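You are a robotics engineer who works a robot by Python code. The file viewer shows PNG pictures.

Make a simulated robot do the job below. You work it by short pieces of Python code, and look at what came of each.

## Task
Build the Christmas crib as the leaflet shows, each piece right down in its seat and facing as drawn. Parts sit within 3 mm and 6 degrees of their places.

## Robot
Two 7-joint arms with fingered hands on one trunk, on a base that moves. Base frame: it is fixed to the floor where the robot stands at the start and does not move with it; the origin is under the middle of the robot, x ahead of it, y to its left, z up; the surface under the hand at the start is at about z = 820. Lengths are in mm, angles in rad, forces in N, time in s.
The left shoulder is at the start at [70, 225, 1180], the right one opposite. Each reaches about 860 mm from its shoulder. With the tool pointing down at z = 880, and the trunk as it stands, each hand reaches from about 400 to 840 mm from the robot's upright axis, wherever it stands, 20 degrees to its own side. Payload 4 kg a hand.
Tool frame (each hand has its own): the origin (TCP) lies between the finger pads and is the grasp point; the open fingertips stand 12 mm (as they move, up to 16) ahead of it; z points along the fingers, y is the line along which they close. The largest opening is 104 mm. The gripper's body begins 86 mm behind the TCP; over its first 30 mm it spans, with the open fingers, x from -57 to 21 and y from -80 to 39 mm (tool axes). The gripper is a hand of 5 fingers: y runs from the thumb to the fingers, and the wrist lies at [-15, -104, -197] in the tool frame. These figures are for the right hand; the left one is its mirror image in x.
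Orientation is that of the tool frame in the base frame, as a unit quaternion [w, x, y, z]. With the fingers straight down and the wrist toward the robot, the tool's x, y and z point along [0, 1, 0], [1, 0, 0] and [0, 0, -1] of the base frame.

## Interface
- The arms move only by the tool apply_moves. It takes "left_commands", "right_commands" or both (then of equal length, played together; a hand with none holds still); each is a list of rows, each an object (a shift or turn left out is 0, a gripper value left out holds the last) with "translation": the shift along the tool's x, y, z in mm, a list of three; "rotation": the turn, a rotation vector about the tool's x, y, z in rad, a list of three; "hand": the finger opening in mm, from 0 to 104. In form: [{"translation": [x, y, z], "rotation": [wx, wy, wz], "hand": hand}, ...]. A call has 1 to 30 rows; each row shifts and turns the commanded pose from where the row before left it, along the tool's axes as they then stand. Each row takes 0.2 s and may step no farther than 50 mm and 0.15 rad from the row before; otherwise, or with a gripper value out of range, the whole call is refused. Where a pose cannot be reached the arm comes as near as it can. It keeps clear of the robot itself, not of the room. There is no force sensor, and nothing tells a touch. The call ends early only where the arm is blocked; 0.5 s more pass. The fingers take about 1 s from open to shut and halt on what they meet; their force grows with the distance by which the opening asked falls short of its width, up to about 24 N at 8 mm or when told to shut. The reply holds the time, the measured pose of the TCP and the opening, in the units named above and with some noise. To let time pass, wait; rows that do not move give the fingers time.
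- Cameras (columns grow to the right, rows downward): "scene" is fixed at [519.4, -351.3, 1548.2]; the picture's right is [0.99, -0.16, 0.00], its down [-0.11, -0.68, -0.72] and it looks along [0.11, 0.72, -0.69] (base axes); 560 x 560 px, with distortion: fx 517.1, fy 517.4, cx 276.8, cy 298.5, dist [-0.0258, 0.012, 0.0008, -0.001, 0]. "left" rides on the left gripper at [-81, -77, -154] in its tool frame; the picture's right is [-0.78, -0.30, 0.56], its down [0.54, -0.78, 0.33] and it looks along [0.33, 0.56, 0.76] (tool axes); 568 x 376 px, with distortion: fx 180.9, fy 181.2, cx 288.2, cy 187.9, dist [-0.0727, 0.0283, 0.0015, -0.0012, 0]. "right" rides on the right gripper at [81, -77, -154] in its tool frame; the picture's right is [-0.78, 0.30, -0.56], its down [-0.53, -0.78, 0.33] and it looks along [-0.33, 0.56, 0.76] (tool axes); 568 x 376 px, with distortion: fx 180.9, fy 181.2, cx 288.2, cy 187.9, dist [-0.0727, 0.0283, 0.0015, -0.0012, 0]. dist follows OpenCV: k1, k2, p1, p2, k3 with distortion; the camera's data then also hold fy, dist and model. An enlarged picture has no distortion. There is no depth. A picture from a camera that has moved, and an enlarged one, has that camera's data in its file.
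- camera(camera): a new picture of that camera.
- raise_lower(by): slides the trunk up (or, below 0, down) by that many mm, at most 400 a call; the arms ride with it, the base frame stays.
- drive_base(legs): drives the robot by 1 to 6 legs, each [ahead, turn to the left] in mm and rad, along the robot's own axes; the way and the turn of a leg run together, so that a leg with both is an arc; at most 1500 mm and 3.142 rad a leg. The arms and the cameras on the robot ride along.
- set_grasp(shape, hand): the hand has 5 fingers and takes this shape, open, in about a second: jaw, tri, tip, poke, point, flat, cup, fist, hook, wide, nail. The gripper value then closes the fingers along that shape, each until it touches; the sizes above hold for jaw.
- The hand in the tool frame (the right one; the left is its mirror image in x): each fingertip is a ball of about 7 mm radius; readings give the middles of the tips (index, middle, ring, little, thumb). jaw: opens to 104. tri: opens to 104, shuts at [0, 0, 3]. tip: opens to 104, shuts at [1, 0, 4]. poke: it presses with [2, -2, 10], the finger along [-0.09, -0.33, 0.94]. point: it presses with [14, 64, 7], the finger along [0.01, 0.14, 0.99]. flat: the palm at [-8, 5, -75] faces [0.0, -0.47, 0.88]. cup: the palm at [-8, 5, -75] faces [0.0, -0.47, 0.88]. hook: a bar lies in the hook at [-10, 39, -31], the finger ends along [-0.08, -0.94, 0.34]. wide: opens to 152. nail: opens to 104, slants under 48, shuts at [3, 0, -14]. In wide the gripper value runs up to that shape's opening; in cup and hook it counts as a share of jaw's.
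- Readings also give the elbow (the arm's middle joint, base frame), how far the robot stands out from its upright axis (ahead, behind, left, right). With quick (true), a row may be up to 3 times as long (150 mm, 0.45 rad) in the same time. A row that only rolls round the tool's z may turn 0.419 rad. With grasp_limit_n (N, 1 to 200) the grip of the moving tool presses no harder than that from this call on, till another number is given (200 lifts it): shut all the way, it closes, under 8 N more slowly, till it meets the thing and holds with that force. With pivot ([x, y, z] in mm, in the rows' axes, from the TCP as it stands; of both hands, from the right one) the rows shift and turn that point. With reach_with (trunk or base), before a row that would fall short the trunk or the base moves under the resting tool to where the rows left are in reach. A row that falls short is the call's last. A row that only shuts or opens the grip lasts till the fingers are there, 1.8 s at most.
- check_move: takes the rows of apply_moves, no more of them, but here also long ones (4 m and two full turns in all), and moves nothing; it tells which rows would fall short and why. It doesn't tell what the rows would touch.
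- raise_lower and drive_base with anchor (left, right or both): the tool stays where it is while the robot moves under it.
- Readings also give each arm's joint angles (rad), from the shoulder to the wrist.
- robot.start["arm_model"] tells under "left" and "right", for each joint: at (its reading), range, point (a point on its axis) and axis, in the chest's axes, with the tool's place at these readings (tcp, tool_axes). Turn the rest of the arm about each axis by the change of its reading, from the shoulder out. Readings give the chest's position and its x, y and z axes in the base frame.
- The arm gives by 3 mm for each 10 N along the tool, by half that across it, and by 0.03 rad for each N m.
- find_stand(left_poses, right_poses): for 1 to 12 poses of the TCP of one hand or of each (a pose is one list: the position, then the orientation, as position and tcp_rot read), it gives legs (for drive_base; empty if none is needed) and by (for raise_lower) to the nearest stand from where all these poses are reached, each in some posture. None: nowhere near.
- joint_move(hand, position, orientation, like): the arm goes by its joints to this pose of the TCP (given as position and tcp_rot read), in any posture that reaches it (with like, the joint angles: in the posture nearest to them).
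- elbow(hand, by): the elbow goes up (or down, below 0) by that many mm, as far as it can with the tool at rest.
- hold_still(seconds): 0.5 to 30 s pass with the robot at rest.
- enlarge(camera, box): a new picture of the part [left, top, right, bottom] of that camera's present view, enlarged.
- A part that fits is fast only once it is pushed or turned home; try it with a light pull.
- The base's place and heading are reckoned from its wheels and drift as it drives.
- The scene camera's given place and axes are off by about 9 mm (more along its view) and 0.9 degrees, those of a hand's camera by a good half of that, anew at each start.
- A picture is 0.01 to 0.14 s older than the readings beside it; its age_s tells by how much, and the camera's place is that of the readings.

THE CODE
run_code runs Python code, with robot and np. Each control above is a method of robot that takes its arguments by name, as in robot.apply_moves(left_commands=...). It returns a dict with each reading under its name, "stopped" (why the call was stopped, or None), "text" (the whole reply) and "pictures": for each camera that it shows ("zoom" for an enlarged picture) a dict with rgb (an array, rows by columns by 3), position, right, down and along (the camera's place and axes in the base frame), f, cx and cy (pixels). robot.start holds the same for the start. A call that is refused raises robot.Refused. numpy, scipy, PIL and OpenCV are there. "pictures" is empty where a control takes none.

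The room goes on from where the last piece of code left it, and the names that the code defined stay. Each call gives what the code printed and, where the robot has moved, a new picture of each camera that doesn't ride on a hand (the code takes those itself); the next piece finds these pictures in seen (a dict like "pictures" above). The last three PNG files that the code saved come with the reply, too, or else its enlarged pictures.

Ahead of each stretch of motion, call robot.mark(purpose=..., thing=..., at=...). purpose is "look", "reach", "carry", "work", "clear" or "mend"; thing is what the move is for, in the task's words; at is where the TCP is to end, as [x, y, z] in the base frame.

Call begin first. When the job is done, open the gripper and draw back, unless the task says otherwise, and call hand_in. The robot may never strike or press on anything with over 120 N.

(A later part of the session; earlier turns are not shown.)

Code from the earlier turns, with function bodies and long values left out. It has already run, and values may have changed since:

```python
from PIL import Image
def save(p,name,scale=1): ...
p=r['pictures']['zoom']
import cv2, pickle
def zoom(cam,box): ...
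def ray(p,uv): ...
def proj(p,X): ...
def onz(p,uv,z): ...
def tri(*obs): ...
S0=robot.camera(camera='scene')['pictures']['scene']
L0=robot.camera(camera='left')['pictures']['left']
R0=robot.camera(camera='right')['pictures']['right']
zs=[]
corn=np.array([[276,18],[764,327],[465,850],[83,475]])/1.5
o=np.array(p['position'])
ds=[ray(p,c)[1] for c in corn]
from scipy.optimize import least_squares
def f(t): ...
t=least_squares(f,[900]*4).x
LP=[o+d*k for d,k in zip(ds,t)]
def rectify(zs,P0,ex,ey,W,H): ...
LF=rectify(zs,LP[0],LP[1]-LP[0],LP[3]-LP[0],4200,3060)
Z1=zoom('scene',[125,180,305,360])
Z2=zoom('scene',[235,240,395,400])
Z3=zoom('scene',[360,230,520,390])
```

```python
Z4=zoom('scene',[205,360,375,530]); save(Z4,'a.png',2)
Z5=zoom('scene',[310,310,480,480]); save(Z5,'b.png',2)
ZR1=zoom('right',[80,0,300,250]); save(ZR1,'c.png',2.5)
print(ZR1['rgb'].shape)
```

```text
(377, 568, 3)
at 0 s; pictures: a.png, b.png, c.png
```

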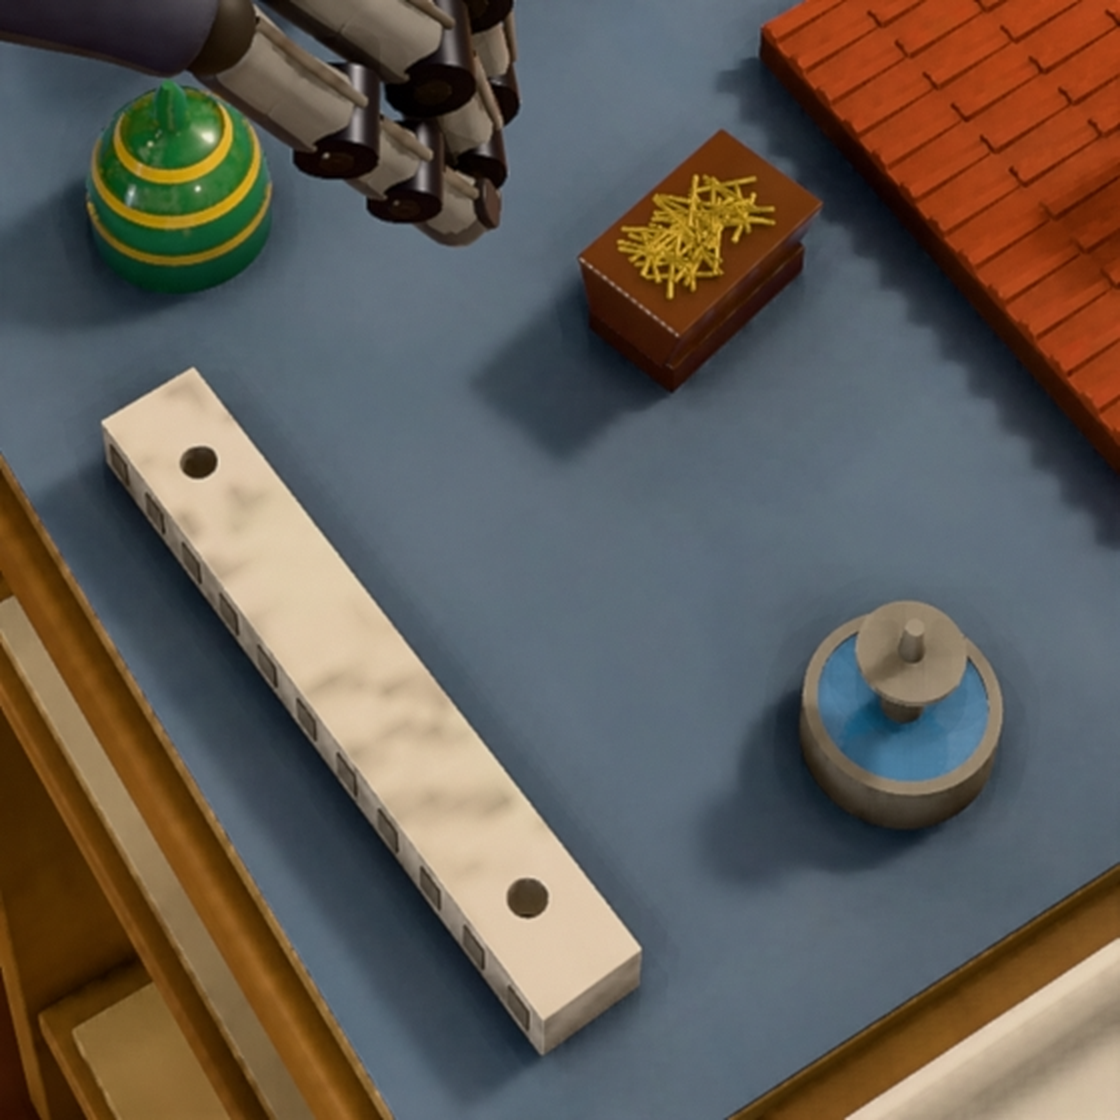

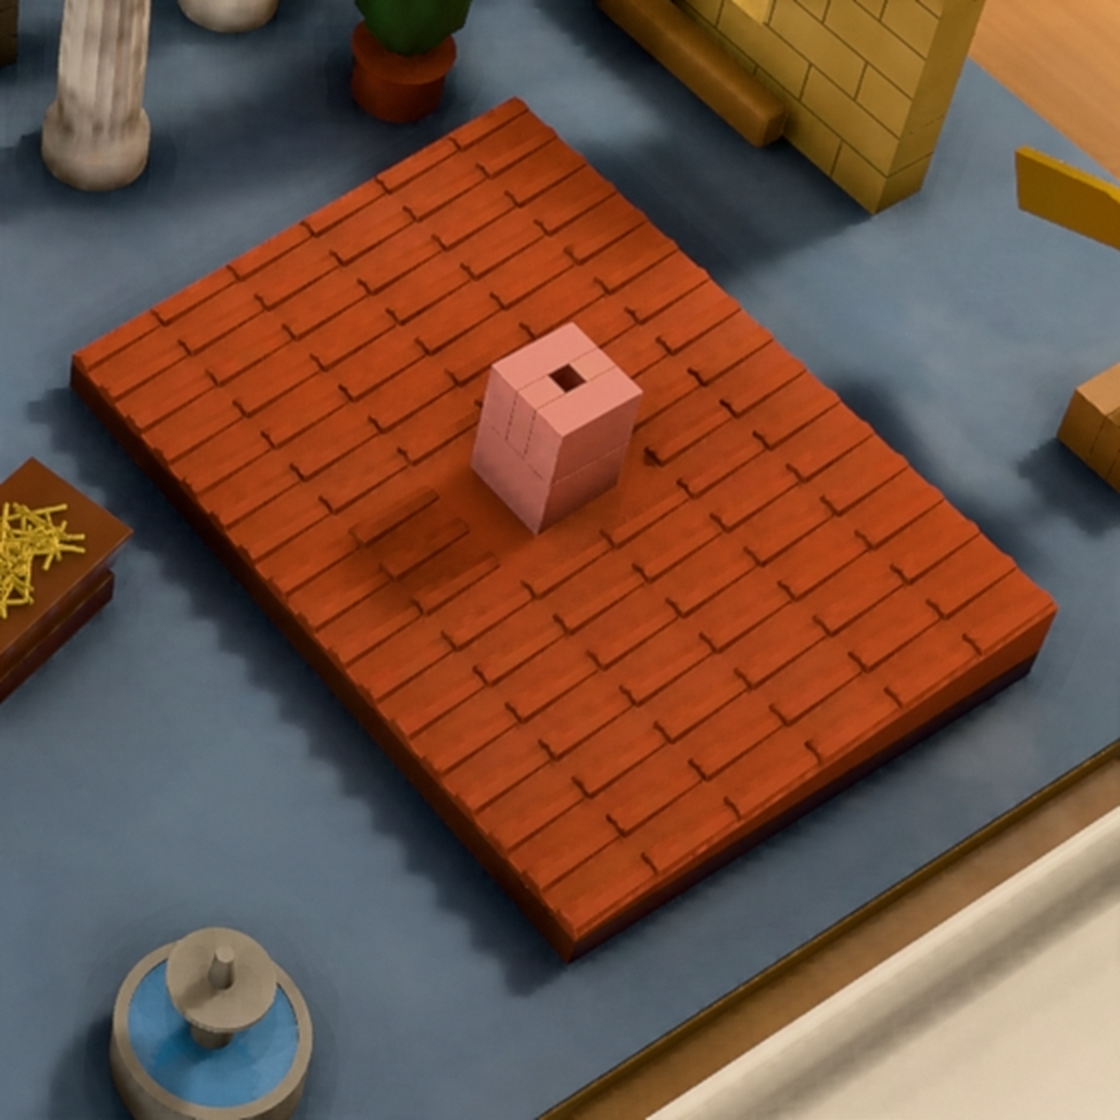

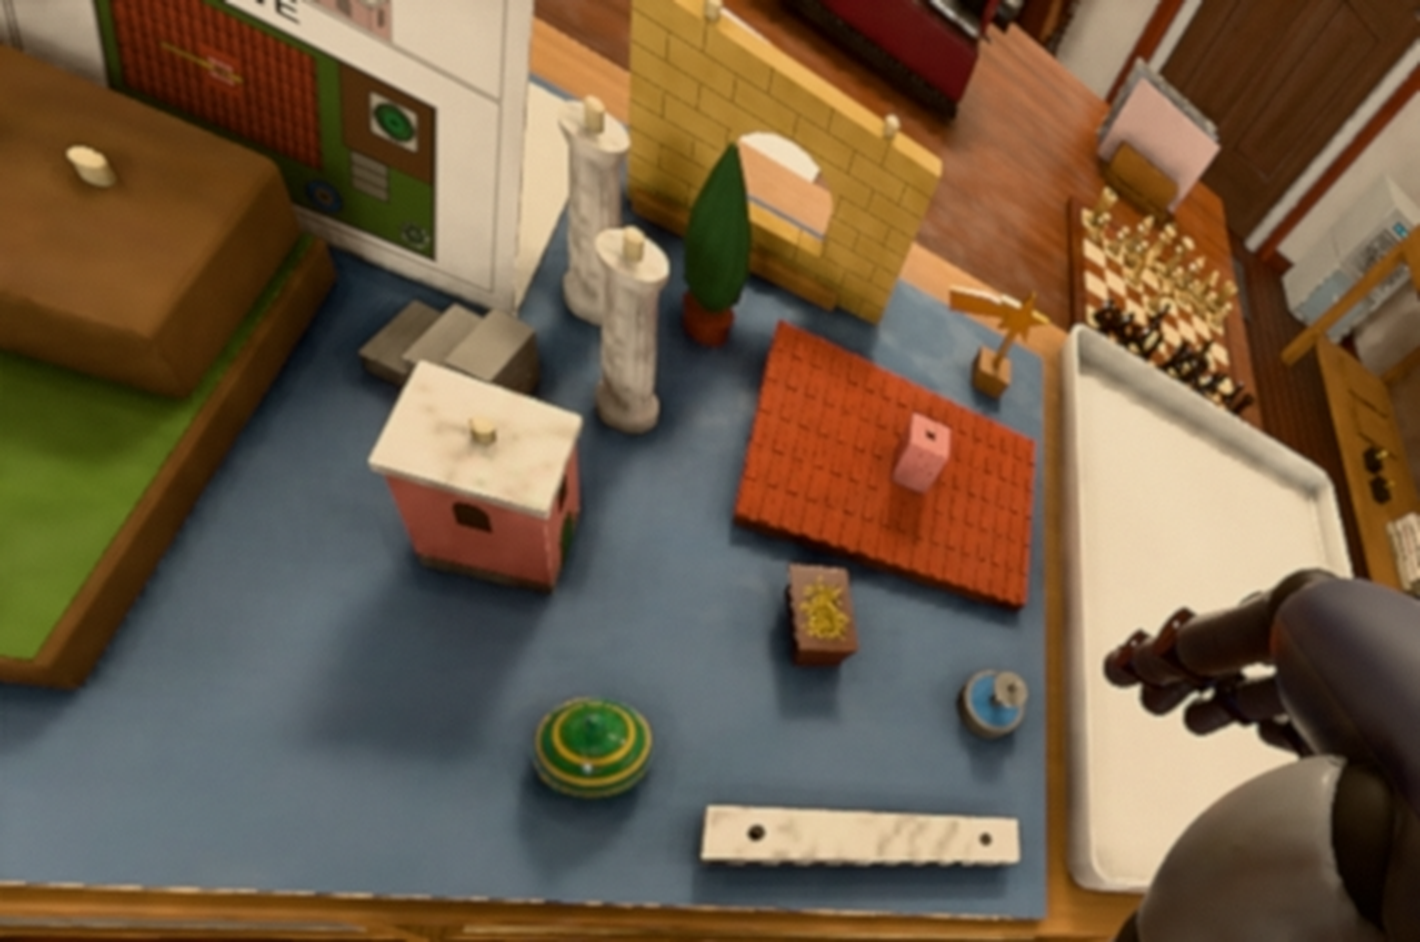

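```python
ZL1=zoom('left',[265,140,425,310]); save(ZL1,'a.png',2.5)
ZL2=zoom('left',[300,30,470,160]); save(ZL2,'b.png',2.5)
ZL3=zoom('left',[400,30,568,160]); save(ZL3,'c.png',2.5)
print(ZL1['f'],ZL2['f'],ZL3['f'])
import json
print(json.dumps(robot.start['arm_model'],default=lambda a:np.asarray(a).tolist()))
```

```text
384.0 492.2 495.0
{"left": {"at": [0.08378, 1.42087, 0.69848, 1.89595, 1.49208, -1.73503, 0.22969], "range": [[-1.15192, 2.96706], [-0.40143, 2.56563], [-2.56563, 2.56563], [0.03491, 2.51327], [-2.86234, 2.86234], [-2.00713, 2.00713], [-3.00197, 3.00197]], "point": [[69.8, 154.7, 0.1], [69.8, 224.7, 0.1], [71.1, 322.6, -14.6], [88.1, 553.0, -35.0], [159.2, 550.0, 37.0], [300.2, 502.6, 186.4], [333.3, 502.5, 142.4]], "axis": [[0.0, -1.0, -0.0002], [0.9965, 0.0, 0.0838], [-0.0125, -0.9888, 0.1487], [0.7043, -0.1143, -0.7007], [-0.6686, 0.225, -0.7088], [-0.1825, -0.9736, -0.1369], [-0.6019, 0.0005, 0.7986]], "slides": [false, false, false, false, false, false, false], "tcp": [404.6, 487.5, -10.9], "tool_axes": [[0.0008, 1.0, -0.0001], [1.0, -0.0008, 0.0001], [0.0001, -0.0001, -1.0]]}, "right": {"at": [1.54479, 0.22044, -1.28439, 1.83207, -2.19056, 1.81793, -1.70658], "range": [[-1.15192, 2.96706], [-0.40143, 2.56563], [-2.56563, 2.56563], [0.03491, 2.51327], [-2.86234, 2.86234], [-2.00713, 2.00713], [-3.00197, 3.00197]], "point": [[69.8, -155.3, 0.0], [69.8, -225.3, 0.0], [166.4, -246.9, -2.5], [396.1, -278.7, -2.8], [411.8, -182.8, 25.4], [402.9, 19.8, 83.2], [436.0, 19.8, 39.3]], "axis": [[0.0, -1.0, -0.0002], [-0.0258, 0.0002, -0.9997], [0.9755, -0.2186, -0.0252], [-0.037, -0.2759, 0.9605], [-0.0424, 0.9607, 0.2744], [-0.7912, 0.1354, -0.5964], [0.6019, 0.0001, -0.7985]], "slides": [false, false, false, false, false, false, false], "tcp": [507.4, 34.8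, -114.0], "tool_axes": [[0.0, 1.0, 0.0001], [1.0, 0.0, 0.0001], [0.0001, 0.0001, -1.0]]}}
at 0 s; pictures: a.png, b.png, c.png
```

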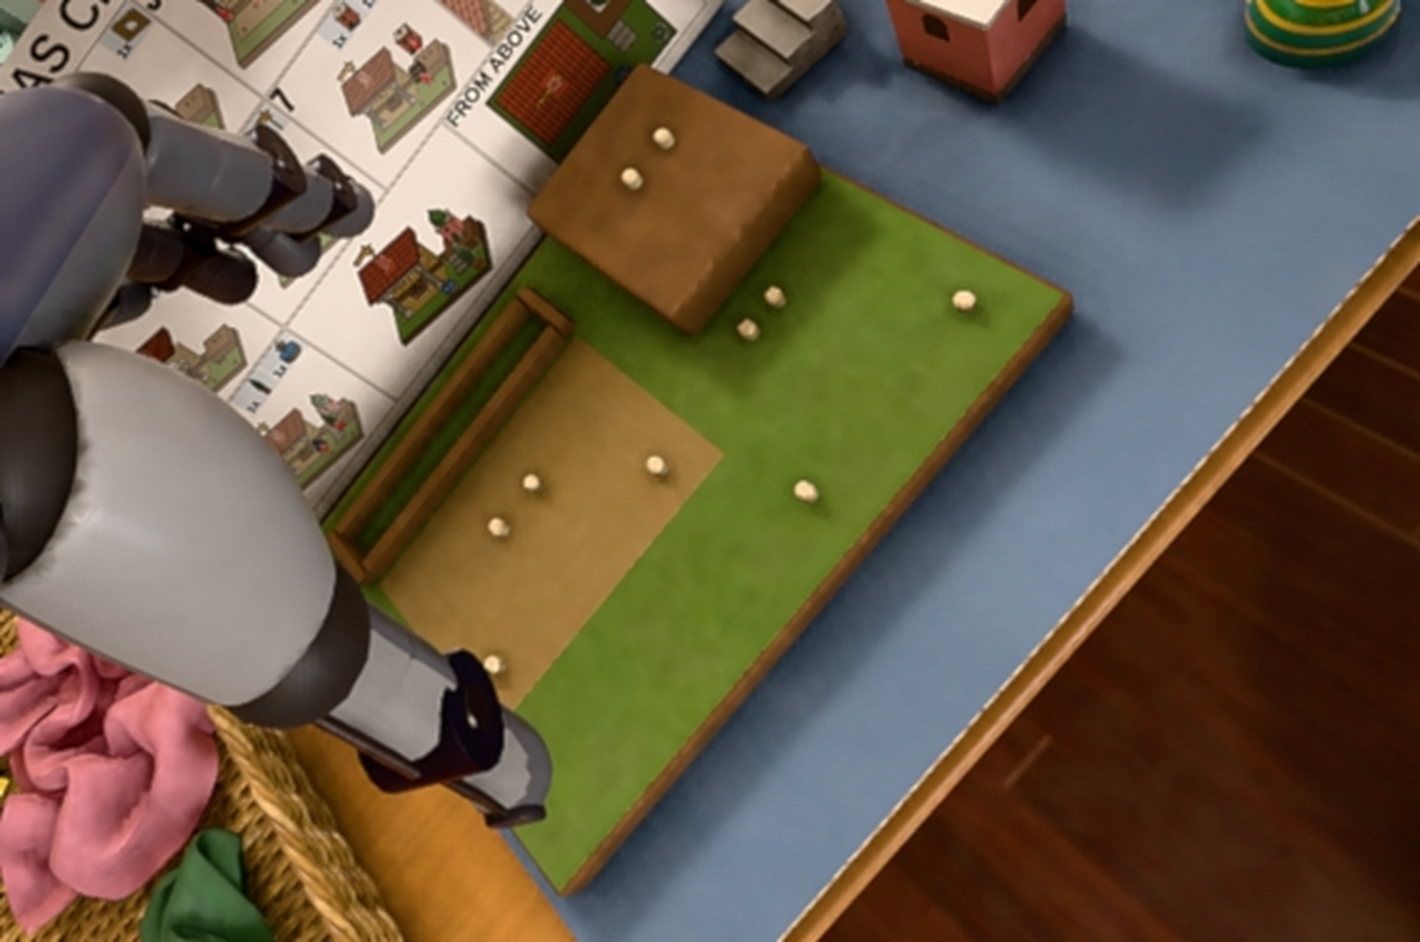

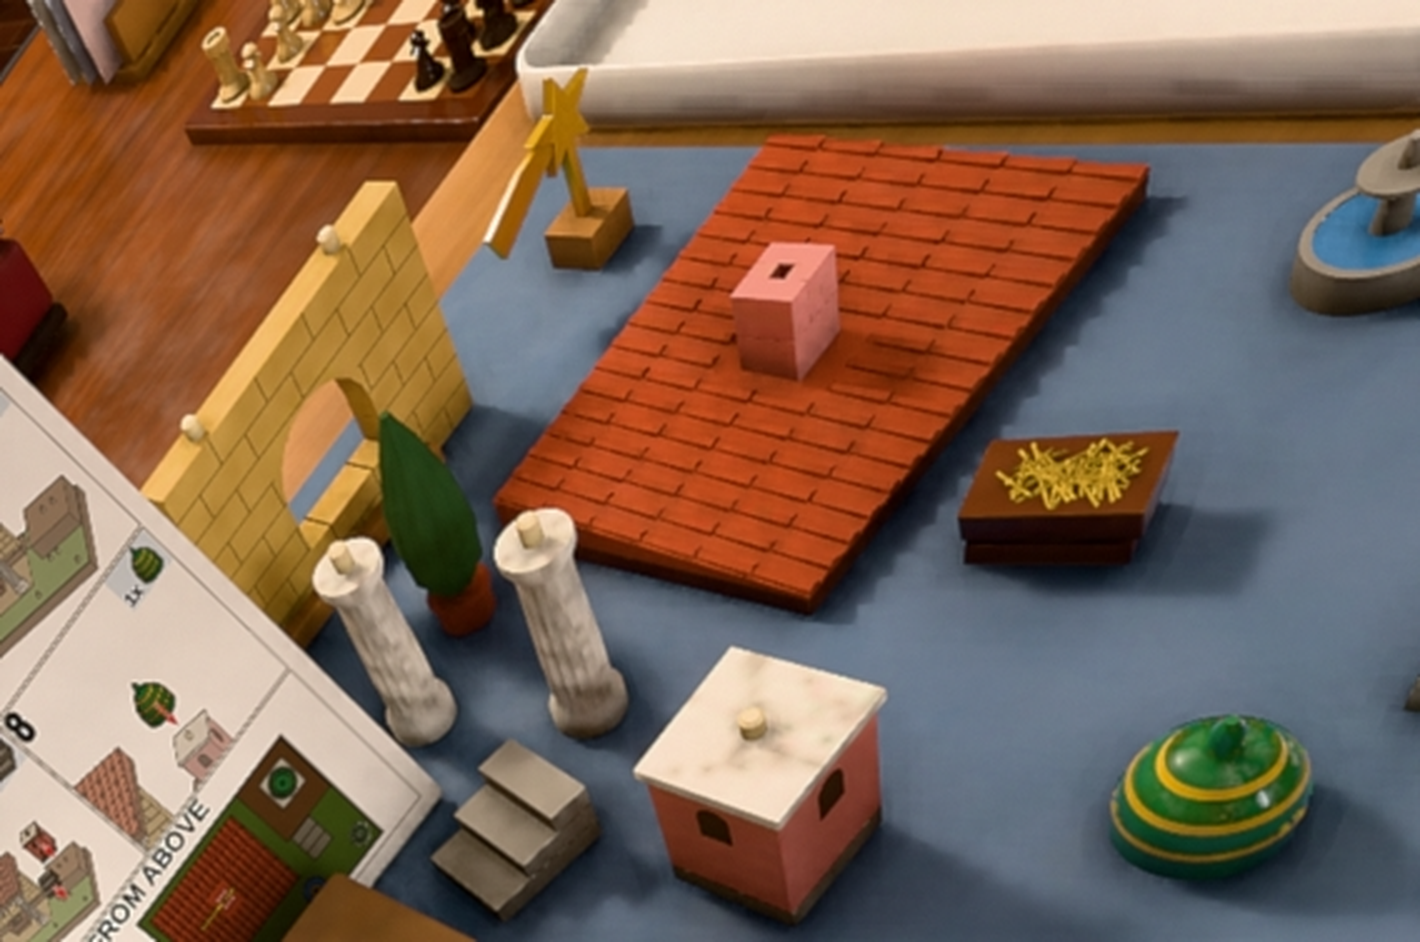

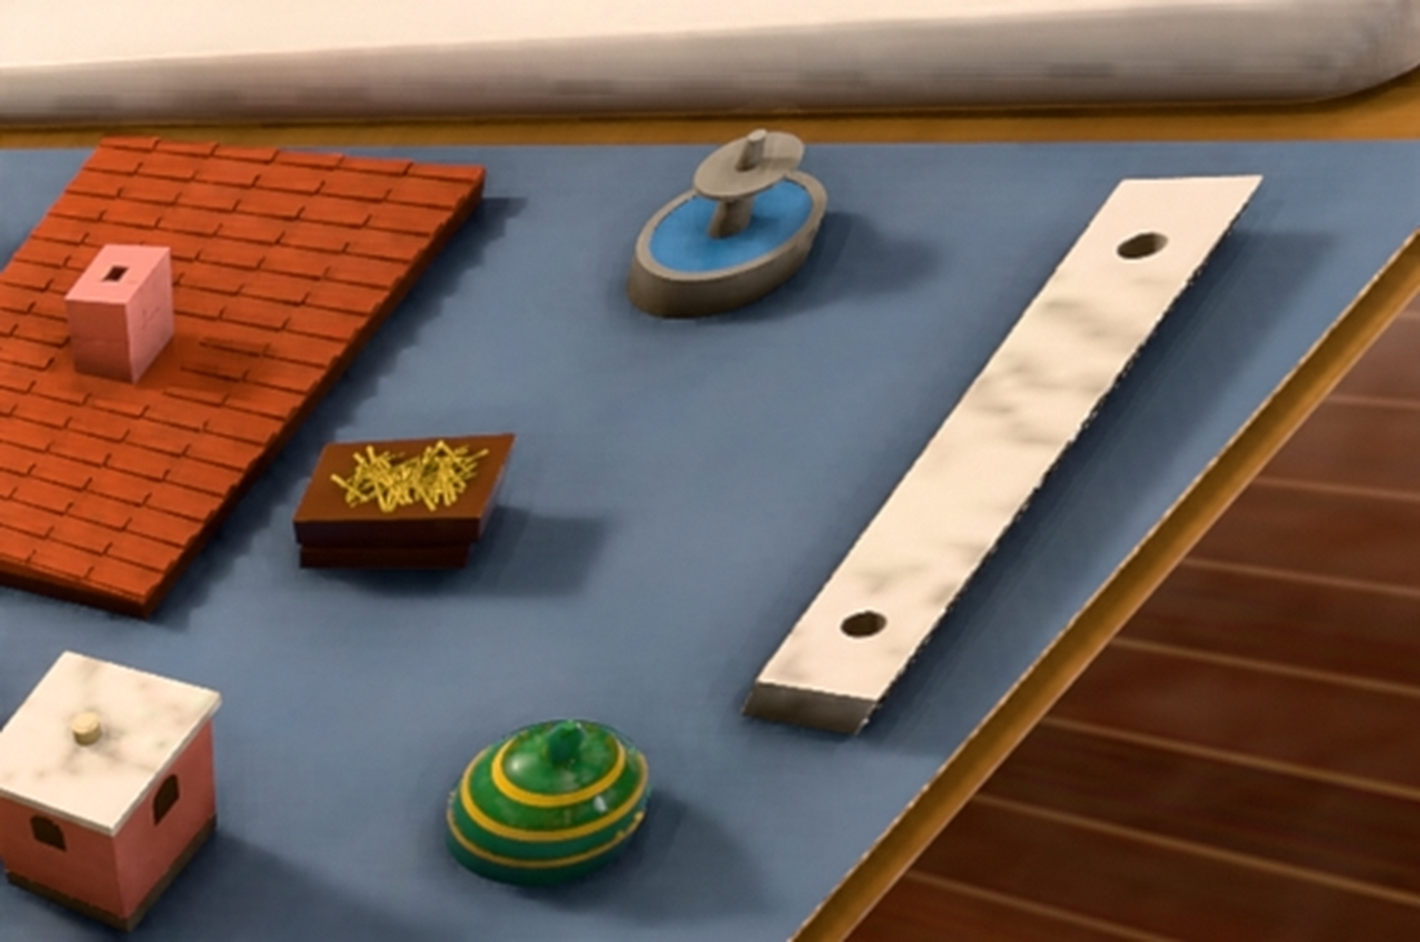

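```python
lib=r'''
import numpy as np, cv2
from PIL import Image, ImageDraw
from scipy.spatial.transform import Rotation as Rot
from scipy.optimize import least_squares
def Rc(p): return np.stack([np.array(p['right'],float),np.array(p['down'],float),np.array(p['along'],float)],1)
def orth(R):
    U,_,V=np.linalg.svd(R); return U@V
def q2R(q): return Rot.from_quat([q[1],q[2],q[3],q[0]]).as_matrix()
def R2q(R):
    q=Rot.from_matrix(R).as_quat(); return [float(q[3]),float(q[0]),float(q[1]),float(q[2])]
def rv(v): return Rot.from_rotvec(v).as_matrix()
def Rz(a): return rv([0,0,a])
'''
exec(lib)
OBS=[]  # (view, name, normalized xy, sigma)
VIEWS={} # view -> dict(cam,pos,R,stand)
def addview(name,cam,ps,stand=0):
    VIEWS[name]=dict(cam=cam,pos=np.mean([p['position'] for p in ps],0),R=orth(np.mean([Rc(p) for p in ps],0)),stand=stand)
def addobs(view,p,scale,d,sig=1.0):
    for k,(x,y) in d.items():
        u=x/scale-0.5; v=y/scale-0.5
        OBS.append((view,k,np.array([(u-p['cx'])/p['f'],(v-p['cy'])/p['f']]),sig/p['f']))
addview('S','scene',[S0]); addview('L0','left',[L0,ZL1,ZL2,ZL3]); addview('R0','right',[R0,ZR1])
for q in (L0,ZL1,ZL2,ZL3): print(q['position'],q['along'])
addobs('S',Z1,2,dict(pColL=(285,286),pManL=(457,316),pManR=(494,360),pColR=(439,480),pFou=(316,601),pStL=(566,607),pStR=(595,643),pToL=(829,477),pToR=(871,522),sandFR=(416,558)))
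addobs('S',Z2,2,dict(colA=(652,325),colB=(805,161),towP=(224,499),tow1=(262,419),tow2=(77,499),tow3=(188,634),tow4=(375,548),cyp=(1008,240),st1=(372,463),st2=(521,421),st3=(546,462),st4=(397,506)))
addobs('S',Z3,2,dict(wFL=(225,74),wBR=(747,417),wFR=(696,443),wFRb=(581,785),wpL=(342,108),wpR=(621,323),ch1=(261,899),ch2=(175,946),ch3=(245,1021),ch4=(334,972),chH=(254,959)))
addobs('S',Z4,2,dict(b1=(194,367),b2=(102,421),b3=(545,1020),b4=(641,948),bhL=(198,462),bhR=(528,898),m1=(722,129),m2=(580,259),m3=(679,337),m4=(823,205),fou=(914,625),dome=(169,82)))
addobs('L0',ZL1,2.5,dict(pToR=(663,136),pToL=(630,176),pStR=(774,294),pStL=(747,327),pFou=(806,490),pColR=(656,464),pManR=(531,481),pManL=(497,526),pColL=(493,663),sandFR=(723,455)))
addobs('L0',ZL2,2.5,dict(wpR=(327,234),wpL=(190,424),wBR=(365,182),wFR=(394,181),colB=(338,550),colA=(526,520),towP=(751,718),tow4=(731,647),tow3=(886,689),tow2=(781,822),tow1=(635,772),ch4=(771,243),ch3=(835,245),ch2=(793,302),ch1=(731,296),chH=(783,271),m4=(998,440),m3=(1179,431),m2=(1145,514),m1=(960,518),st3=(511,739),st4=(584,785),st1=(552,821),st2=(479,770),cyp=(385,413),dome=(1232,718),wFRb=(472,404)))
addobs('L0',ZL3,2.5,dict(b4=(1121,180),b3=(1263,176),b2=(880,701),b1=(756,682),bhR=(1142,245),bhL=(864,624),fou=(757,134)))
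addobs('R0',ZR1,2.5,dict(tow1=(420,360),tow4=(582,419),tow3=(549,511),tow2=(369,461),towP=(482,426),colA=(633,233),colB=(592,102),cyp=(733,144),b1=(706,806),b4=(1018,819),b3=(1019,862),b2=(701,859),bhL=(756,832),bhR=(986,839),chH=(931,436),m1=(789,565),m4=(848,568),m3=(857,651),m2=(797,650),wpR=(892,120),wFRb=(877,324)))
CAL={c:np.zeros(6) for c in('scene','left','right')}
STAND={0:np.zeros(3)}
VD={}
PTS={}
LEVELS=[['pColL','pManL','pManR','pColR','pFou','pStL','pStR'],['pToL','pToR'],['tow1','tow2','tow3','tow4'],['b1','b2','b3','b4','bhL','bhR'],['m1','m2','m3','m4'],['colA','colB'],['wpL','wpR'],['st1','st2','st3','st4']]
def campose(cam,pos,R,stand=0,cal=None,st=None,vd=None):
    c=(cal or CAL)[cam]
    P=pos+R@c[:3]; Q=R@rv(c[3:]/1000)
    if vd is not None: P=P+vd[:3]; Q=rv(vd[3:]/1000)@Q
    if cam!='scene' and stand!=0:
        s=(st or STAND)[stand]; M=Rz(s[2]/1000); P=M@(P-PIV)+PIV+np.r_[s[:2],0]; Q=M@Q
    return P,Q
PIV=np.array([600.,300,0])
def bundle(verbose=True):
    from collections import Counter
    cnt=Counter(k for k in {(o[0],o[1]) for o in OBS} for k in [k[1]])
    names=sorted(k for k in cnt if cnt[k]>=2)
    obs=[o for o in OBS if o[1] in names]
    vs=[v for v in VIEWS if VIEWS[v]['cam']!='scene']; sts=[s for s in STAND if s!=0]
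    for k in names:
        if k not in PTS:
            A=np.zeros((3,3));b=np.zeros(3)
            for v,n,xy,s in obs:
                if n==k:
                    V=VIEWS[v];P,Q=campose(V['cam'],V['pos'],V['R'],V['stand']); d=Q@np.r_[xy,1]; d/=np.linalg.norm(d); M=np.eye(3)-np.outer(d,d);A+=M;b+=M@P
            PTS[k]=np.linalg.solve(A,b)
    cams=['scene','left','right']
    x0=np.concatenate([CAL[c] for c in cams]+[STAND[s] for s in sts]+[VD.get(v,np.zeros(6)) for v in vs]+[PTS[k] for k in names])
    idx={k:i for i,k in enumerate(names)}
    byv={v:(np.array([idx[o[1]] for o in obs if o[0]==v],int),np.array([o[2] for o in obs if o[0]==v]).reshape(-1,2),np.array([o[3] for o in obs if o[0]==v])) for v in VIEWS}
    def unpack(x):
        cal={c:x[6*i:6*i+6] for i,c in enumerate(cams)}; n=18
        st={0:np.zeros(3)}
        for s in sts: st[s]=x[n:n+3]; n+=3
        vd={}
        for v in vs: vd[v]=x[n:n+6]; n+=6
        return cal,st,vd,x[n:].reshape(-1,3)
    def res(x):
        cal,st,vd,X=unpack(x); out=[]
        for v,V in VIEWS.items():
            ii,xy,sg=byv[v]
            if len(ii)==0: continue
            P,Q=campose(V['cam'],V['pos'],V['R'],V['stand'],cal,st,vd.get(v))
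            c=(X[ii]-P)@Q
            out.append(((c[:,:2]/c[:,2:]-xy)/sg[:,None]).ravel())
        out.append(cal['scene']/np.array([4,4,8,9,9,9]))
        for c in cams[1:]: out.append(cal[c]/np.array([2.5,2.5,4,5,5,5]))
        for s in sts: out.append(st[s]/np.array([10,10,20]))
        for v in vs: out.append(vd[v]/np.array([.4,.4,.4,1.2,1.2,1.2]))
        for L in LEVELS:
            ii=[idx[k] for k in L if k in idx]
            if len(ii)>1: out.append((X[ii,2]-X[ii,2].mean())/0.2)
        return np.concatenate(out)
    sol=least_squares(res,x0,loss='soft_l1',f_scale=2,x_scale='jac')
    cal,st,vd,X=unpack(sol.x); CAL.update(cal); STAND.update(st); VD.update(vd)
    for k in names: PTS[k]=X[idx[k]].copy()
    r=res(sol.x); n=0
    for v in VIEWS:
        ii=byv[v][0]
        if len(ii)==0: continue
        e=r[n:n+2*len(ii)].reshape(-1,2); n+=2*len(ii)
        if verbose: print(v,len(ii),'rms',np.round(np.sqrt((e**2).mean()),2),[(names[i],np.round(q,1).tolist()) for i,q in zip(ii,e) if np.abs(q).max()>2], np.round(vd.get(v,0),1))
    if verbose:
        for c in cams: print(c,np.round(CAL[c],1))
        print({s:np.round(STAND[s],1) for s in STAND})
    return sol
sol=bundle()
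for k in sorted(PTS): print(k,np.round(PTS[k],1))
```

```text
[ 327.9  405.9 1321.9] [ 0.5555  0.334  -0.7615]
[ 327.9  405.9 1321.9] [ 0.5555  0.334  -0.7615]
[ 327.9  405.9 1321.9] [ 0.5555  0.334  -0.7615]
[ 327.9  405.9 1321.9] [ 0.5555  0.334  -0.7615]
S 44 rms 0.23 [] 0
L0 44 rms 0.37 [] [ 0.   0.   0.1 -0.  -0.2  0.1]
R0 21 rms 0.51 [] [-0.  -0.  -0.1 -0.1  0.2 -0. ]
scene [-1.1 -2.   2.4 -4.5 -3.1  1.9]
left [-1.8 -1.2 -2.3  2.3 -2.4 -2.5]
right [-0.6  2.   6.  -2.7 -0.1 -1.8]
{0: array([0., 0., 0.])}
b1 [522.3 122.7 843.1]
b2 [498.8 110.7 843.1]
b3 [579.1 -48.3 843.1]
b4 [602.2 -36.4 843.1]
bhL [520.9  95.9 843.1]
bhR [580.2 -21.9 843.1]
ch1 [798.9 160.4 886.1]
ch2 [774.5 150.2 885.6]
ch3 [783.7 126.3 886.1]
ch4 [808.7 136.7 886. ]
chH [791.3 143.2 886.2]
colA [708.1 289.7 944.9]
colB [761.5 344.9 944.9]
cyp [801.1 299.2 951.5]
dome [524.3 179.7 881.9]
fou [671.1  11.  874.3]
m1 [661.6 163.3 855. ]
m2 [618.8 130.6 855. ]
m3 [638.6 104.4 855. ]
m4 [681.5 136.  855.1]
pColL [429.2 637.9 857.8]
pColR [479.6 516.4 857.8]
pFou [437.2 460.3 857.8]
pManL [490.3 609.  857.8]
pManR [502.2 580.8 857.8]
pStL [517.6 444.5 857.8]
pStR [525.5 425.5 857.8]
pToL [605.9 452.1 894.2]
pToR [615.9 427.6 894.2]
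sandFR [470.  486.5 849.7]
st1 [646.6 336.2 861.3]
st2 [689.7 345.6 861.3]
st3 [693.2 328.6 861.4]
st4 [650.7 318.9 861.4]
tow1 [613.3 312.  905.9]
tow2 [563.3 290.7 905.9]
tow3 [584.6 241.  905.9]
tow4 [634.1 262.  905.9]
towP [598.6 276.6 914.1]
wBR [937.8 237.4 951.4]
wFR [921.5 230.3 951.7]
wFRb [921.9 231.4 824.9]
wpL [876.4 360.3 959.7]
wpR [915.4 266.6 959.7]
at 0 s; pictures: none, as the robot has not moved
```

```python
def cp(p,cam,stand=None):
    """picture with calibrated pose"""
    P,Q=campose(cam,np.array(p['position'],float),orth(Rc(p)),CUR if stand is None else stand)
    q=dict(p); q['position']=P; q['right']=Q[:,0]; q['down']=Q[:,1]; q['along']=Q[:,2]; return q
CUR=0
def px(x,y,s): return (x/s-.5,y/s-.5)
def setcrib():
    global U,Vv,O,MC
    U=PTS['pColR']-PTS['pColL']; U[2]=0; U/=np.linalg.norm(U); Vv=np.array([-U[1],U[0],0]); O=(PTS['pColR']+PTS['pColL'])/2; O[2]=0
    MC=np.stack([U,Vv,[0,0,1]],1)
setcrib()
def toC(X): return (np.array(X)-O)@MC
def frC(c): return np.array(c,float)@MC.T+O
print(np.degrees(np.arctan2(Vv[1],Vv[0])))
for k in sorted(PTS): print(k,np.round(toC(PTS[k]),1))
z1=cp(Z1,'scene'); zl1=cp(ZL1,'left'); z2=cp(Z2,'scene'); z3=cp(Z3,'scene'); z4=cp(Z4,'scene'); z5=cp(Z5,'scene'); zl2=cp(ZL2,'left'); zr1=cp(ZR1,'right')
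def T2(a,sa,pa,b,sb,pb):
    X,e=tri((a,px(*pa,sa)),(b,px(*pb,sb))); return np.round(toC(X),1),e
print('slot back right',T2(z1,2,(793,393),zl1,2.5,(526,287)))
print('slot front right',T2(z1,2,(704,430),zl1,2.5,(574,323)))
print('slot front left',T2(z1,2,(468,168),zl1,2.5,(360,581)))
print('hill FL',T2(z1,2,(594,492),zl1,2.5,(683,325)))
print('hill FR',T2(z1,2,(752,672),zl1,2.5,(808,146)))
print('hill BR',T2(z1,2,(1042,549),zl1,2.5,(642,65)))
print('hill BL',T2(z1,2,(877,380),zl1,2.5,(528,211)))
print('base FL',T2(z1,2,(4,312),zl1,2.5,(564,896)))
print('base FR',np.round(toC(onz(zl1,px(1072,296,2.5),849.7)),1))
print('base BL',np.round(toC(onz(z1,px(567,131,2),849.7)),1))
print('base BR',np.round(toC(onz(z1,px(1058,638,2),849.7)),1))
print('roof FL',T2(z5,2,(74,356),zl2,2.5,(815,598)),'FR',T2(z5,2,(574,937),zl2,2.5,(1149,167)),'BR',T2(z5,2,(1057,606),zl2,2.5,(768,137)),'BL',T2(z5,2,(519,98),zl2,2.5,(495,498)))
print('star tip',T2(z3,2,(952,780),zl2,2.5,(580,70)),'tail',T2(z3,2,(736,715),zl2,2.5,(490,243)))
pz=cp(p,'scene') if 'rgb' in p and p['f']>1300 and p['f']<1310 else None
print('leaf BR',T2(z2,2,(598,457),zl2,2.5,(441,792)))
print('leaf',np.round(toC(np.array(LP))))
print('leaf TR',T2(pz,1.5,(764,327),cp(L0,'left'),2,(555,137)))
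print('table edge',[np.round(toC(onz(cp(R0,'right'),px(*q,2),822)),1) for q in [(10,490),(300,493),(560,503)]])
# fingers
Pr=np.array(robot.start['right_position']); Rr=q2R(robot.start['right_tcp_rot'])
def ontoolx(pic,uv,x,P,R):
    o,d=ray(pic,uv); o=(o-P)@R; d=d@R; return np.round(o+d*(x-o[0])/d[0],1)
for n,q,x in [('mid MCP',(97,655),-11),('ring MCP',(68,765),-28),('lit MCP',(22,865),-44),('midPIP',(301,835),-19),('ringPIP',(250,935),-36),('litPIP',(146,1010),-52),('litDIP',(220,1060),-51),('littip',(285,1072),-43.6)]:
    print(n,ontoolx(z2,px(*q,2),x,Pr,Rr))
print(proj(z2,Pr+np.array(robot.start['right_fingertips'])@Rr.T)*2)
```

```text
22.56984930539195
b1 [ 445.7 -111.7  843.1]
b2 [ 447.8 -138.   843.1]
b3 [ 625.4 -124.9  843.1]
b4 [623.2 -99.  843.1]
bhL [ 469.9 -123.3  843.1]
bhR [ 601.4 -113.7  843.1]
ch1 [517.  158.1 886.1]
ch2 [517.  131.7 885.6]
ch3 [542.7 131.  886.1]
ch4 [542.7 158.1 886. ]
chH [530.1 144.6 886.2]
colA [362.8 123.9 944.9]
colB [332.3 194.4 944.9]
cyp [389.7 213.5 951.5]
dome [393.9 -88.  881.9]
fou [605.9 -17.2 874.3]
m1 [461.7  32.5 855. ]
m2 [475.5 -19.6 855. ]
m3 [507.2 -11.4 855. ]
m4 [494.5  40.4 855.1]
pColL [-65.8  -0.  857.8]
pColR [ 65.8   0.  857.8]
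pFou [101.3 -60.7 857.8]
pManL [-15.6  45.4 857.8]
pManR [ 14.9  45.5 857.8]
pStL [146.7   7.5 857.8]
pStR [167.4   7.5 857.8]
pToL [173.6  91.9 894.2]
pToR [200.1  91.8 894.2]
sandFR [ 89.7 -20.4 849.7]
st1 [296.2  85.  861.3]
st2 [304.1 128.4 861.3]
st3 [321.2 125.1 861.4]
st4 [313.8  82.1 861.4]
tow1 [305.8  44.9 905.9]
tow2 [306.2  -9.4 905.9]
tow3 [360.3  -8.8 905.9]
tow4 [360.   45.  905.9]
towP [332.8  17.9 914.1]
wBR [499.3 316.  951.4]
wFR [499.6 298.2 951.7]
wFRb [498.6 299.  824.9]
wpL [362.2 306.5 959.7]
wpR [463.7 306.5 959.7]
slot back right (array([ 94.1, 121.7, 863.1]), [0.84, 0.84])
slot front right (array([ 95.1,  85. , 861.8]), [1.99, 1.99])
slot front left (array([-95. ,  87.9, 861.2]), [0.04, 0.04])
hill FL (array([128.1,  26.7, 882. ]), [3.0, 3.0])
hill FR (array([231.8,  30.3, 884. ]), [0.23, 0.23])
hill BR (array([230.1, 136.9, 884.2]), [0.23, 0.23])
hill BL (array([128.8, 136.1, 886. ]), [0.26, 0.26])
base FL (array([-112.2,  -91.5,  852.5]), [0.36, 0.36])
base FR [235.4 -90.4 849.7]
base BL [-114.1  138.4  849.7]
base BR [236.4 139.9 849.7]
roof FL (array([429.7,  67.8, 837.9]), [1.45, 1.45]) FR (array([630.8,  69.1, 838.3]), [0.41, 0.41]) BR (array([629.8, 222.3, 852.9]), [0.49, 0.49]) BL (array([430.1, 220.4, 854.8]), [0.21, 0.21])
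star tip (array([595.6, 286.6, 920.9]), [5.65, 5.65]) tail (array([535.1, 296.2, 886.7]), [1.13, 1.13])
leaf BR (array([301.1, 158.4, 829.3]), [0.15, 0.15])
leaf [[-132.  318. 1095.]
 [ 286.  333. 1083.]
 [ 281.  184.  811.]
 [-137.  168.  822.]]
leaf TR (array([ 303. ,  308.8, 1091.6]), [2.79, 2.79])
table edge [array([ 258.6, -167.8,  822. ]), array([ 398.7, -169.7,  822. ]), array([ 659.5, -171.8,  822. ])]
mid MCP [-11.   38.9 -73.3]
ring MCP [-28.   32.3 -68.4]
lit MCP [-44.   23.5 -65.9]
midPIP [-19.   69.1 -34.1]
ringPIP [-36.   58.3 -32.1]
litPIP [-52.   40.  -37.8]
litDIP [-51.   51.2 -21.3]
littip [-43.6  62.5  -5.6]
[[ 215.090605    868.9150309 ]
 [ 234.26149206  945.8590751 ]
 [ 248.16473598 1018.04455351]
 [ 248.36839287 1022.53041566]
 [-475.80663239  982.69260559]]
at 0 s; pictures: none, as the robot has not moved
```

```python
AM=robot.start['arm_model']
def fk(q,side='right',pts=False):
    m=AM[side]; R=np.eye(3); t=np.zeros(3); P=[];A=[]
    for i in range(7):
        a=np.array(m['axis'][i],float);a/=np.linalg.norm(a); c=np.array(m['point'][i],float)
        P.append(R@c+t);A.append(R@a)
        M=rv(a*(q[i]-m['at'][i])); t=R@(c-M@c)+t; R=R@M
    p=R@np.array(m['tcp'])+t; Q=R@orth(np.array(m['tool_axes']).T)
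    return (p,Q,np.array(P),np.array(A)) if pts else (p,Q)
def ik(p,Q,q0,side='right',it=60):
    rg=np.array(AM[side]['range']); mid=rg.mean(1); hw=(rg[:,1]-rg[:,0])/2; q=np.array(q0,float)
    for k in range(it):
        pp,QQ,P,A=fk(q,side,True)
        e=np.r_[(p-pp)/300,Rot.from_matrix(Q@QQ.T).as_rotvec()]
        J=np.r_[np.cross(A,pp-P).T/300,A.T]
        Ji=J.T@np.linalg.inv(J@J.T+1e-3*np.eye(6))
        s=(q-mid)/hw
        dq=Ji@e+(np.eye(7)-np.linalg.pinv(J)@J)@(-0.3*s**5)*(k<it-8)
        dq*=min(1,0.4/(np.abs(dq).max()+1e-9))
        q=np.clip(q+dq,rg[:,0],rg[:,1])
    pp,QQ=fk(q,side); err=np.linalg.norm(p-pp)+300*np.linalg.norm(Rot.from_matrix(Q@QQ.T).as_rotvec())
    return q,err,np.minimum(q-rg[:,0],rg[:,1]-q)
def toolR(psi,lean=0,pitch=0):
    """crib-frame yaw psi (deg, CCW from back); lean: top of hand toward tool +x; pitch: top toward -y"""
    a=np.radians(psi); y=np.array([-np.sin(a),np.cos(a),0]); z=np.array([0,0,-1.]); x=np.cross(y,z)
    return MC@np.stack([x,y,z],1)@rv([0,-np.radians(lean),0])@rv([-np.radians(pitch),0,0])
POSES=dict(wallP=(413,307,935,0,0),wallS=(0,104,961,0,0),manP=(485,10,845,15,25),manS=(0,45,872,90,25),
 colBP=(332,194,928,0,20),colLS=(-66,0,955,45,20),colAP=(363,124,928,20,0),colRS=(66,0,955,20,0),
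 beamP=(535,-118,836,4,0),beamS=(0,0,975,0,0),roofP=(530,145,872,0,0),roofS=(0,52,1025,0,0),
 starP=(590,290,895,0,0),starS=(0,52,1110,0,0),stP=(305,105,845,-10,20),stS=(157,5,872,90,20),
 toP=(333,18,885,90,0),toS=(187,92,950,0,0),domP=(394,-88,842,0,0),domS=(187,92,990,0,0),cyP=(390,213,890,20,0),cyS=(210,-62,915,20,0),foP=(606,-17,836,0,15),foS=(101,-61,862,90,15))
q0=np.array(robot.start['right_joint angles'])
def evalstand(u,v,h,dz,verbose=False):
    C=frC([u,v,1178.3+dz]); RB=MC@Rz(np.radians(90+h)); worst=[]
    for k,(a,b,z,psi,lean) in POSES.items():
        p_=RB.T@(frC([a,b,z])-C); Q=RB.T@toolR(psi,lean)
        q,err,mg=ik(p_,Q,[0.9,0.5,-0.9,1.4,-1.5,1.2,-1.5],it=35)
        m=min(mg[[0,1,2,4,5,6]].min(),mg[3] if q[3]>1.3 else mg[3]-0.25)-err/30
        worst.append((round(m,2),k))
        if verbose: print(k,np.round(q,2),round(err,1),round(m,2),np.round(toC(C+RB@fk(q,pts=True)[2][3])))
    return sorted(worst)[:4]
import time; t0=time.time()
for h in (15,30,45):
  for u in (150,250):
    for dz in (0,100):
        print(h,u,dz,evalstand(u,-510,h,dz))
print(time.time()-t0)
# base rim
r0=cp(R0,'right'); l0=cp(L0,'left')
for z in (200,250,300,350,400):
    a=[onz(r0,px(*q,2),z) for q in [(60,725),(150,655),(280,619),(350,645),(385,700)]]+[onz(l0,px(*q,2),z) for q in [(1130,475),(1020,490),(980,550),(990,610)]]
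    print(z,np.round([np.hypot(*b[:2]) for b in a]),np.round([np.degrees(np.arctan2(b[1],b[0])) for b in a]))
```

```text
15 150 0 [(np.float64(-12.33), 'toP'), (np.float64(-4.3), 'starP'), (np.float64(0.01), 'domP'), (np.float64(0.06), 'cyS')]
15 150 100 [(np.float64(-14.42), 'toP'), (np.float64(-4.7), 'starP'), (np.float64(-4.14), 'domP'), (np.float64(-2.88), 'manP')]
15 250 0 [(np.float64(-9.74), 'toP'), (np.float64(-1.28), 'beamP'), (np.float64(0.01), 'domP'), (np.float64(0.08), 'manP')]
15 250 100 [(np.float64(-11.6), 'toP'), (np.float64(-6.77), 'beamP'), (np.float64(-3.56), 'domP'), (np.float64(-2.28), 'manP')]
30 150 0 [(np.float64(-15.11), 'toP'), (np.float64(-3.22), 'starP'), (np.float64(-3.04), 'cyS'), (np.float64(-1.75), 'stS')]
30 150 100 [(np.float64(-14.84), 'toP'), (np.float64(-8.76), 'domP'), (np.float64(-6.08), 'manP'), (np.float64(-5.97), 'starP')]
30 250 0 [(np.float64(-9.81), 'toP'), (np.float64(-3.7), 'domP'), (np.float64(-0.3), 'manP'), (np.float64(0.0), 'beamP')]
30 250 100 [(np.float64(-11.99), 'beamP'), (np.float64(-11.54), 'toP'), (np.float64(-6.08), 'domP'), (np.float64(-5.39), 'foP')]
45 150 0 [(np.float64(-13.7), 'toP'), (np.float64(-7.4), 'cyS'), (np.float64(-4.95), 'beamP'), (np.float64(-4.69), 'starP')]
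45 150 100 [(np.float64(-15.93), 'toP'), (np.float64(-13.84), 'domP'), (np.float64(-11.08), 'starP'), (np.float64(-9.84), 'manP')]
45 250 0 [(np.float64(-10.93), 'toP'), (np.float64(-10.75), 'domP'), (np.float64(-4.82), 'beamP'), (np.float64(-3.83), 'cyS')]
45 250 100 [(np.float64(-18.35), 'beamP'), (np.float64(-13.51), 'toP'), (np.float64(-9.32), 'domP'), (np.float64(-6.75), 'foP')]
12.529359340667725
200 [270. 288. 279. 266. 264. 268. 285. 279. 274.] [ 66.  50.  17. -14. -45. -15.  12.  42.  65.]
250 [272. 293. 287. 272. 263. 266. 291. 289. 284.] [ 62.  48.  17. -12. -40. -10.  15.  43.  63.]
300 [274. 297. 295. 279. 263. 266. 297. 300. 295.] [ 58.  45.  17. -10. -36.  -6.  18.  44.  62.]
350 [277. 302. 304. 286. 265. 268. 305. 311. 305.] [ 55.  43.  17.  -8. -32.  -1.  20.  44.  62.]
400 [281. 308. 312. 294. 268. 272. 312. 321. 316.] [ 52.  41.  16.  -6. -28.   3.  23.  45.  61.]
at 0 s; pictures: none, as the robot has not moved
```

```python
class Arm:
    def __init__(s,side):
        s.side=side; s.rg=np.array(AM[side]['range'])
        p,Q,P,A=fk(np.zeros(7),side,True); s.p0,s.Q0,s.P,s.A=p,Q,P,A
        s.S=P[1]; s.E=P[3]; s.W=P[5]; s.Wt=Q.T@(s.W-p)
        s.q4=np.linspace(0.0,2.6,521); s.Wq=s.E+Rot.from_rotvec(s.q4[:,None]*A[3]).apply(s.W-s.E); s.d=np.linalg.norm(s.Wq-s.S,axis=1)
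    def dec(s,M,a,b,c):
        # M = rot(a,t1) rot(b,t2) rot(c,t3); batches; two solutions
        Mc=M@c; k=Mc@a; A_=a@c-(a@b)*(b@c); B_=a@np.cross(b,c); C_=k-(a@b)*(b@c); h=np.hypot(A_,B_); out=[]
        for sg in (1,-1):
            t2=np.arctan2(B_,A_)+sg*np.arccos(np.clip(C_/h,-1,1)); R2=Rot.from_rotvec(t2[:,None]*b); w=R2.apply(c)
            w1=w-np.outer(w@a,a); m1=Mc-np.outer(Mc@a,a); t1=np.arctan2(np.cross(w1,m1)@a,(w1*m1).sum(1))
            R3=((Rot.from_rotvec(t1[:,None]*a)*R2).inv()*Rot.from_matrix(M)).as_rotvec()@c
            out.append((np.stack([t1,t2,R3],1)+np.pi)%(2*np.pi)-np.pi)
        return out
    def solve(s,p,Q,n=72):
        W=p+Q@s.Wt; D=np.linalg.norm(W-s.S); i0=s.d.argmax()
        if D>s.d.max(): return None,D
        q4=np.interp(-D,-s.d[i0:],s.q4[i0:]); R4=rv(s.A[3]*q4); w=s.E+R4@(s.W-s.E)-s.S; w/=np.linalg.norm(w); t=(W-s.S)/D
        ax=np.cross(w,t); M0=Rot.from_rotvec(ax/np.linalg.norm(ax)*np.arctan2(np.linalg.norm(ax),w@t))
        M=(Rot.from_rotvec(np.linspace(0,2*np.pi,n,endpoint=False)[:,None]*t)*M0).as_matrix()
        N=np.transpose(M@R4,(0,2,1))@(Q@s.Q0.T); qs=[]
        for a in s.dec(M,*s.A[:3]):
            for b in s.dec(N,*s.A[4:]): qs.append(np.c_[a,np.full(n,q4),b])
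        return np.concatenate(qs),D
    def margin(s,q): return np.minimum(q-s.rg[:,0],s.rg[:,1]-q)
AR=Arm('right'); AL=Arm('left'); print(AR.d.max(),AR.Wt)
def evalstand(u,v,h,dz,verbose=False):
    C=frC([u,v,1178.3+dz]); RB=MC@Rz(np.radians(90+h)); worst=[]
    for k,(a,b,z,psi,lean) in POSES.items():
        p_=RB.T@(frC([a,b,z])-C); Q=RB.T@toolR(psi,lean)
        qs,D=AR.solve(p_,Q)
        if qs is None: worst.append((round(float(AR.d.max()-D)/100,2),k)); continue
        mg=AR.margin(qs).min(1); mg[qs[:,5]<0]-=5; i=mg.argmax(); m=min(mg[i],(AR.d.max()-D)/100)
        worst.append((round(float(m),2),k))
        if verbose: print(k,np.round(qs[i],2),round(D),round(m,2),np.round(toC(C+RB@fk(qs[i],pts=True)[2][3])), 'flipped',round(AR.margin(qs[qs[:,5]<0]).min(1).max(),2))
    return sorted(worst)[:4]
for h in (0,15,30,45):
  for u in (150,200,250,300):
    for dz in (0,80):
        print(h,u,dz,evalstand(u,-500,h,dz))
```

```text
641.3583559421741 [ -14.99339839 -104.47833627 -197.21341211]
0 150 0 [(-0.21, 'starP'), (0.05, 'wallP'), (0.14, 'domP'), (0.16, 'cyP')]
0 150 80 [(-0.36, 'starP'), (-0.06, 'wallP'), (-0.05, 'domP'), (-0.04, 'manP')]
0 200 0 [(-0.06, 'starP'), (0.01, 'colLS'), (0.07, 'wallP'), (0.07, 'wallS')]
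0 200 80 [(-0.21, 'starP'), (-0.07, 'domP'), (-0.04, 'wallP'), (0.0, 'colLS')]
0 250 0 [(-0.19, 'colLS'), (-0.17, 'wallS'), (-0.09, 'starS'), (-0.06, 'roofS')]
0 250 80 [(-0.24, 'wallS'), (-0.2, 'colLS'), (-0.09, 'starP'), (-0.06, 'roofS')]
0 300 0 [(-0.55, 'colLS'), (-0.35, 'roofS'), (-0.26, 'wallS'), (-0.22, 'beamS')]
0 300 80 [(-0.35, 'starS'), (-0.34, 'roofS'), (-0.33, 'wallS'), (-0.23, 'beamS')]
15 150 0 [(0.0, 'domP'), (0.03, 'cyS'), (0.08, 'manP'), (0.2, 'beamP')]
15 150 80 [(-0.11, 'manP'), (-0.05, 'domP'), (0.04, 'starP'), (0.12, 'cyS')]
15 200 0 [(-0.02, 'domP'), (0.06, 'manP'), (0.09, 'beamP'), (0.11, 'cyS')]
15 200 80 [(-0.22, 'domP'), (-0.14, 'manP'), (0.07, 'foP'), (0.2, 'cyS')]
15 250 0 [(-0.01, 'domP'), (0.0, 'beamP'), (0.11, 'manP'), (0.16, 'foP')]
15 250 80 [(-0.12, 'domP'), (-0.04, 'foP'), (-0.04, 'manP'), (0.16, 'beamP')]
15 300 0 [(-0.06, 'beamP'), (-0.0, 'colLS'), (0.03, 'domP'), (0.1, 'wallS')]
15 300 80 [(-0.09, 'foP'), (-0.02, 'colLS'), (-0.01, 'beamP'), (0.03, 'domP')]
30 150 0 [(-0.09, 'cyS'), (-0.06, 'domP'), (0.12, 'manP'), (0.15, 'foS')]
30 150 80 [(-0.03, 'cyS'), (-0.02, 'manP'), (0.12, 'domP'), (0.27, 'starP')]
30 200 0 [(-0.09, 'cyS'), (-0.09, 'domP'), (-0.0, 'manP'), (0.1, 'beamP')]
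30 200 80 [(-0.18, 'manP'), (-0.06, 'domP'), (0.04, 'cyS'), (0.16, 'foP')]
30 250 0 [(-0.15, 'domP'), (-0.04, 'manP'), (-0.01, 'beamP'), (0.0, 'cyS')]
30 250 80 [(-0.21, 'manP'), (-0.18, 'domP'), (0.03, 'foP'), (0.12, 'cyS')]
30 300 0 [(-0.09, 'beamP'), (-0.09, 'domP'), (0.06, 'manP'), (0.07, 'foP')]
30 300 80 [(-0.11, 'foP'), (-0.05, 'domP'), (-0.04, 'manP'), (0.1, 'beamP')]
45 150 0 [(-0.09, 'cyS'), (-0.03, 'domP'), (-0.0, 'foS'), (0.03, 'colRS')]
45 150 80 [(-0.09, 'cyS'), (0.1, 'colRS'), (0.16, 'domP'), (0.17, 'foS')]
45 200 0 [(-0.09, 'cyS'), (-0.09, 'domP'), (0.05, 'foS'), (0.11, 'manP')]
45 200 80 [(-0.14, 'cyS'), (0.02, 'manP'), (0.08, 'domP'), (0.19, 'manS')]
45 250 0 [(-0.09, 'cyS'), (-0.09, 'domP'), (-0.05, 'manP'), (0.06, 'beamP')]
45 250 80 [(-0.14, 'manP'), (-0.04, 'cyS'), (0.03, 'domP'), (0.19, 'manS')]
45 300 0 [(-0.25, 'domP'), (-0.13, 'manP'), (-0.08, 'cyS'), (-0.06, 'beamP')]
45 300 80 [(-0.19, 'manP'), (-0.05, 'domP'), (0.05, 'cyS'), (0.05, 'foP')]
at 0 s; pictures: none, as the robot has not moved
```

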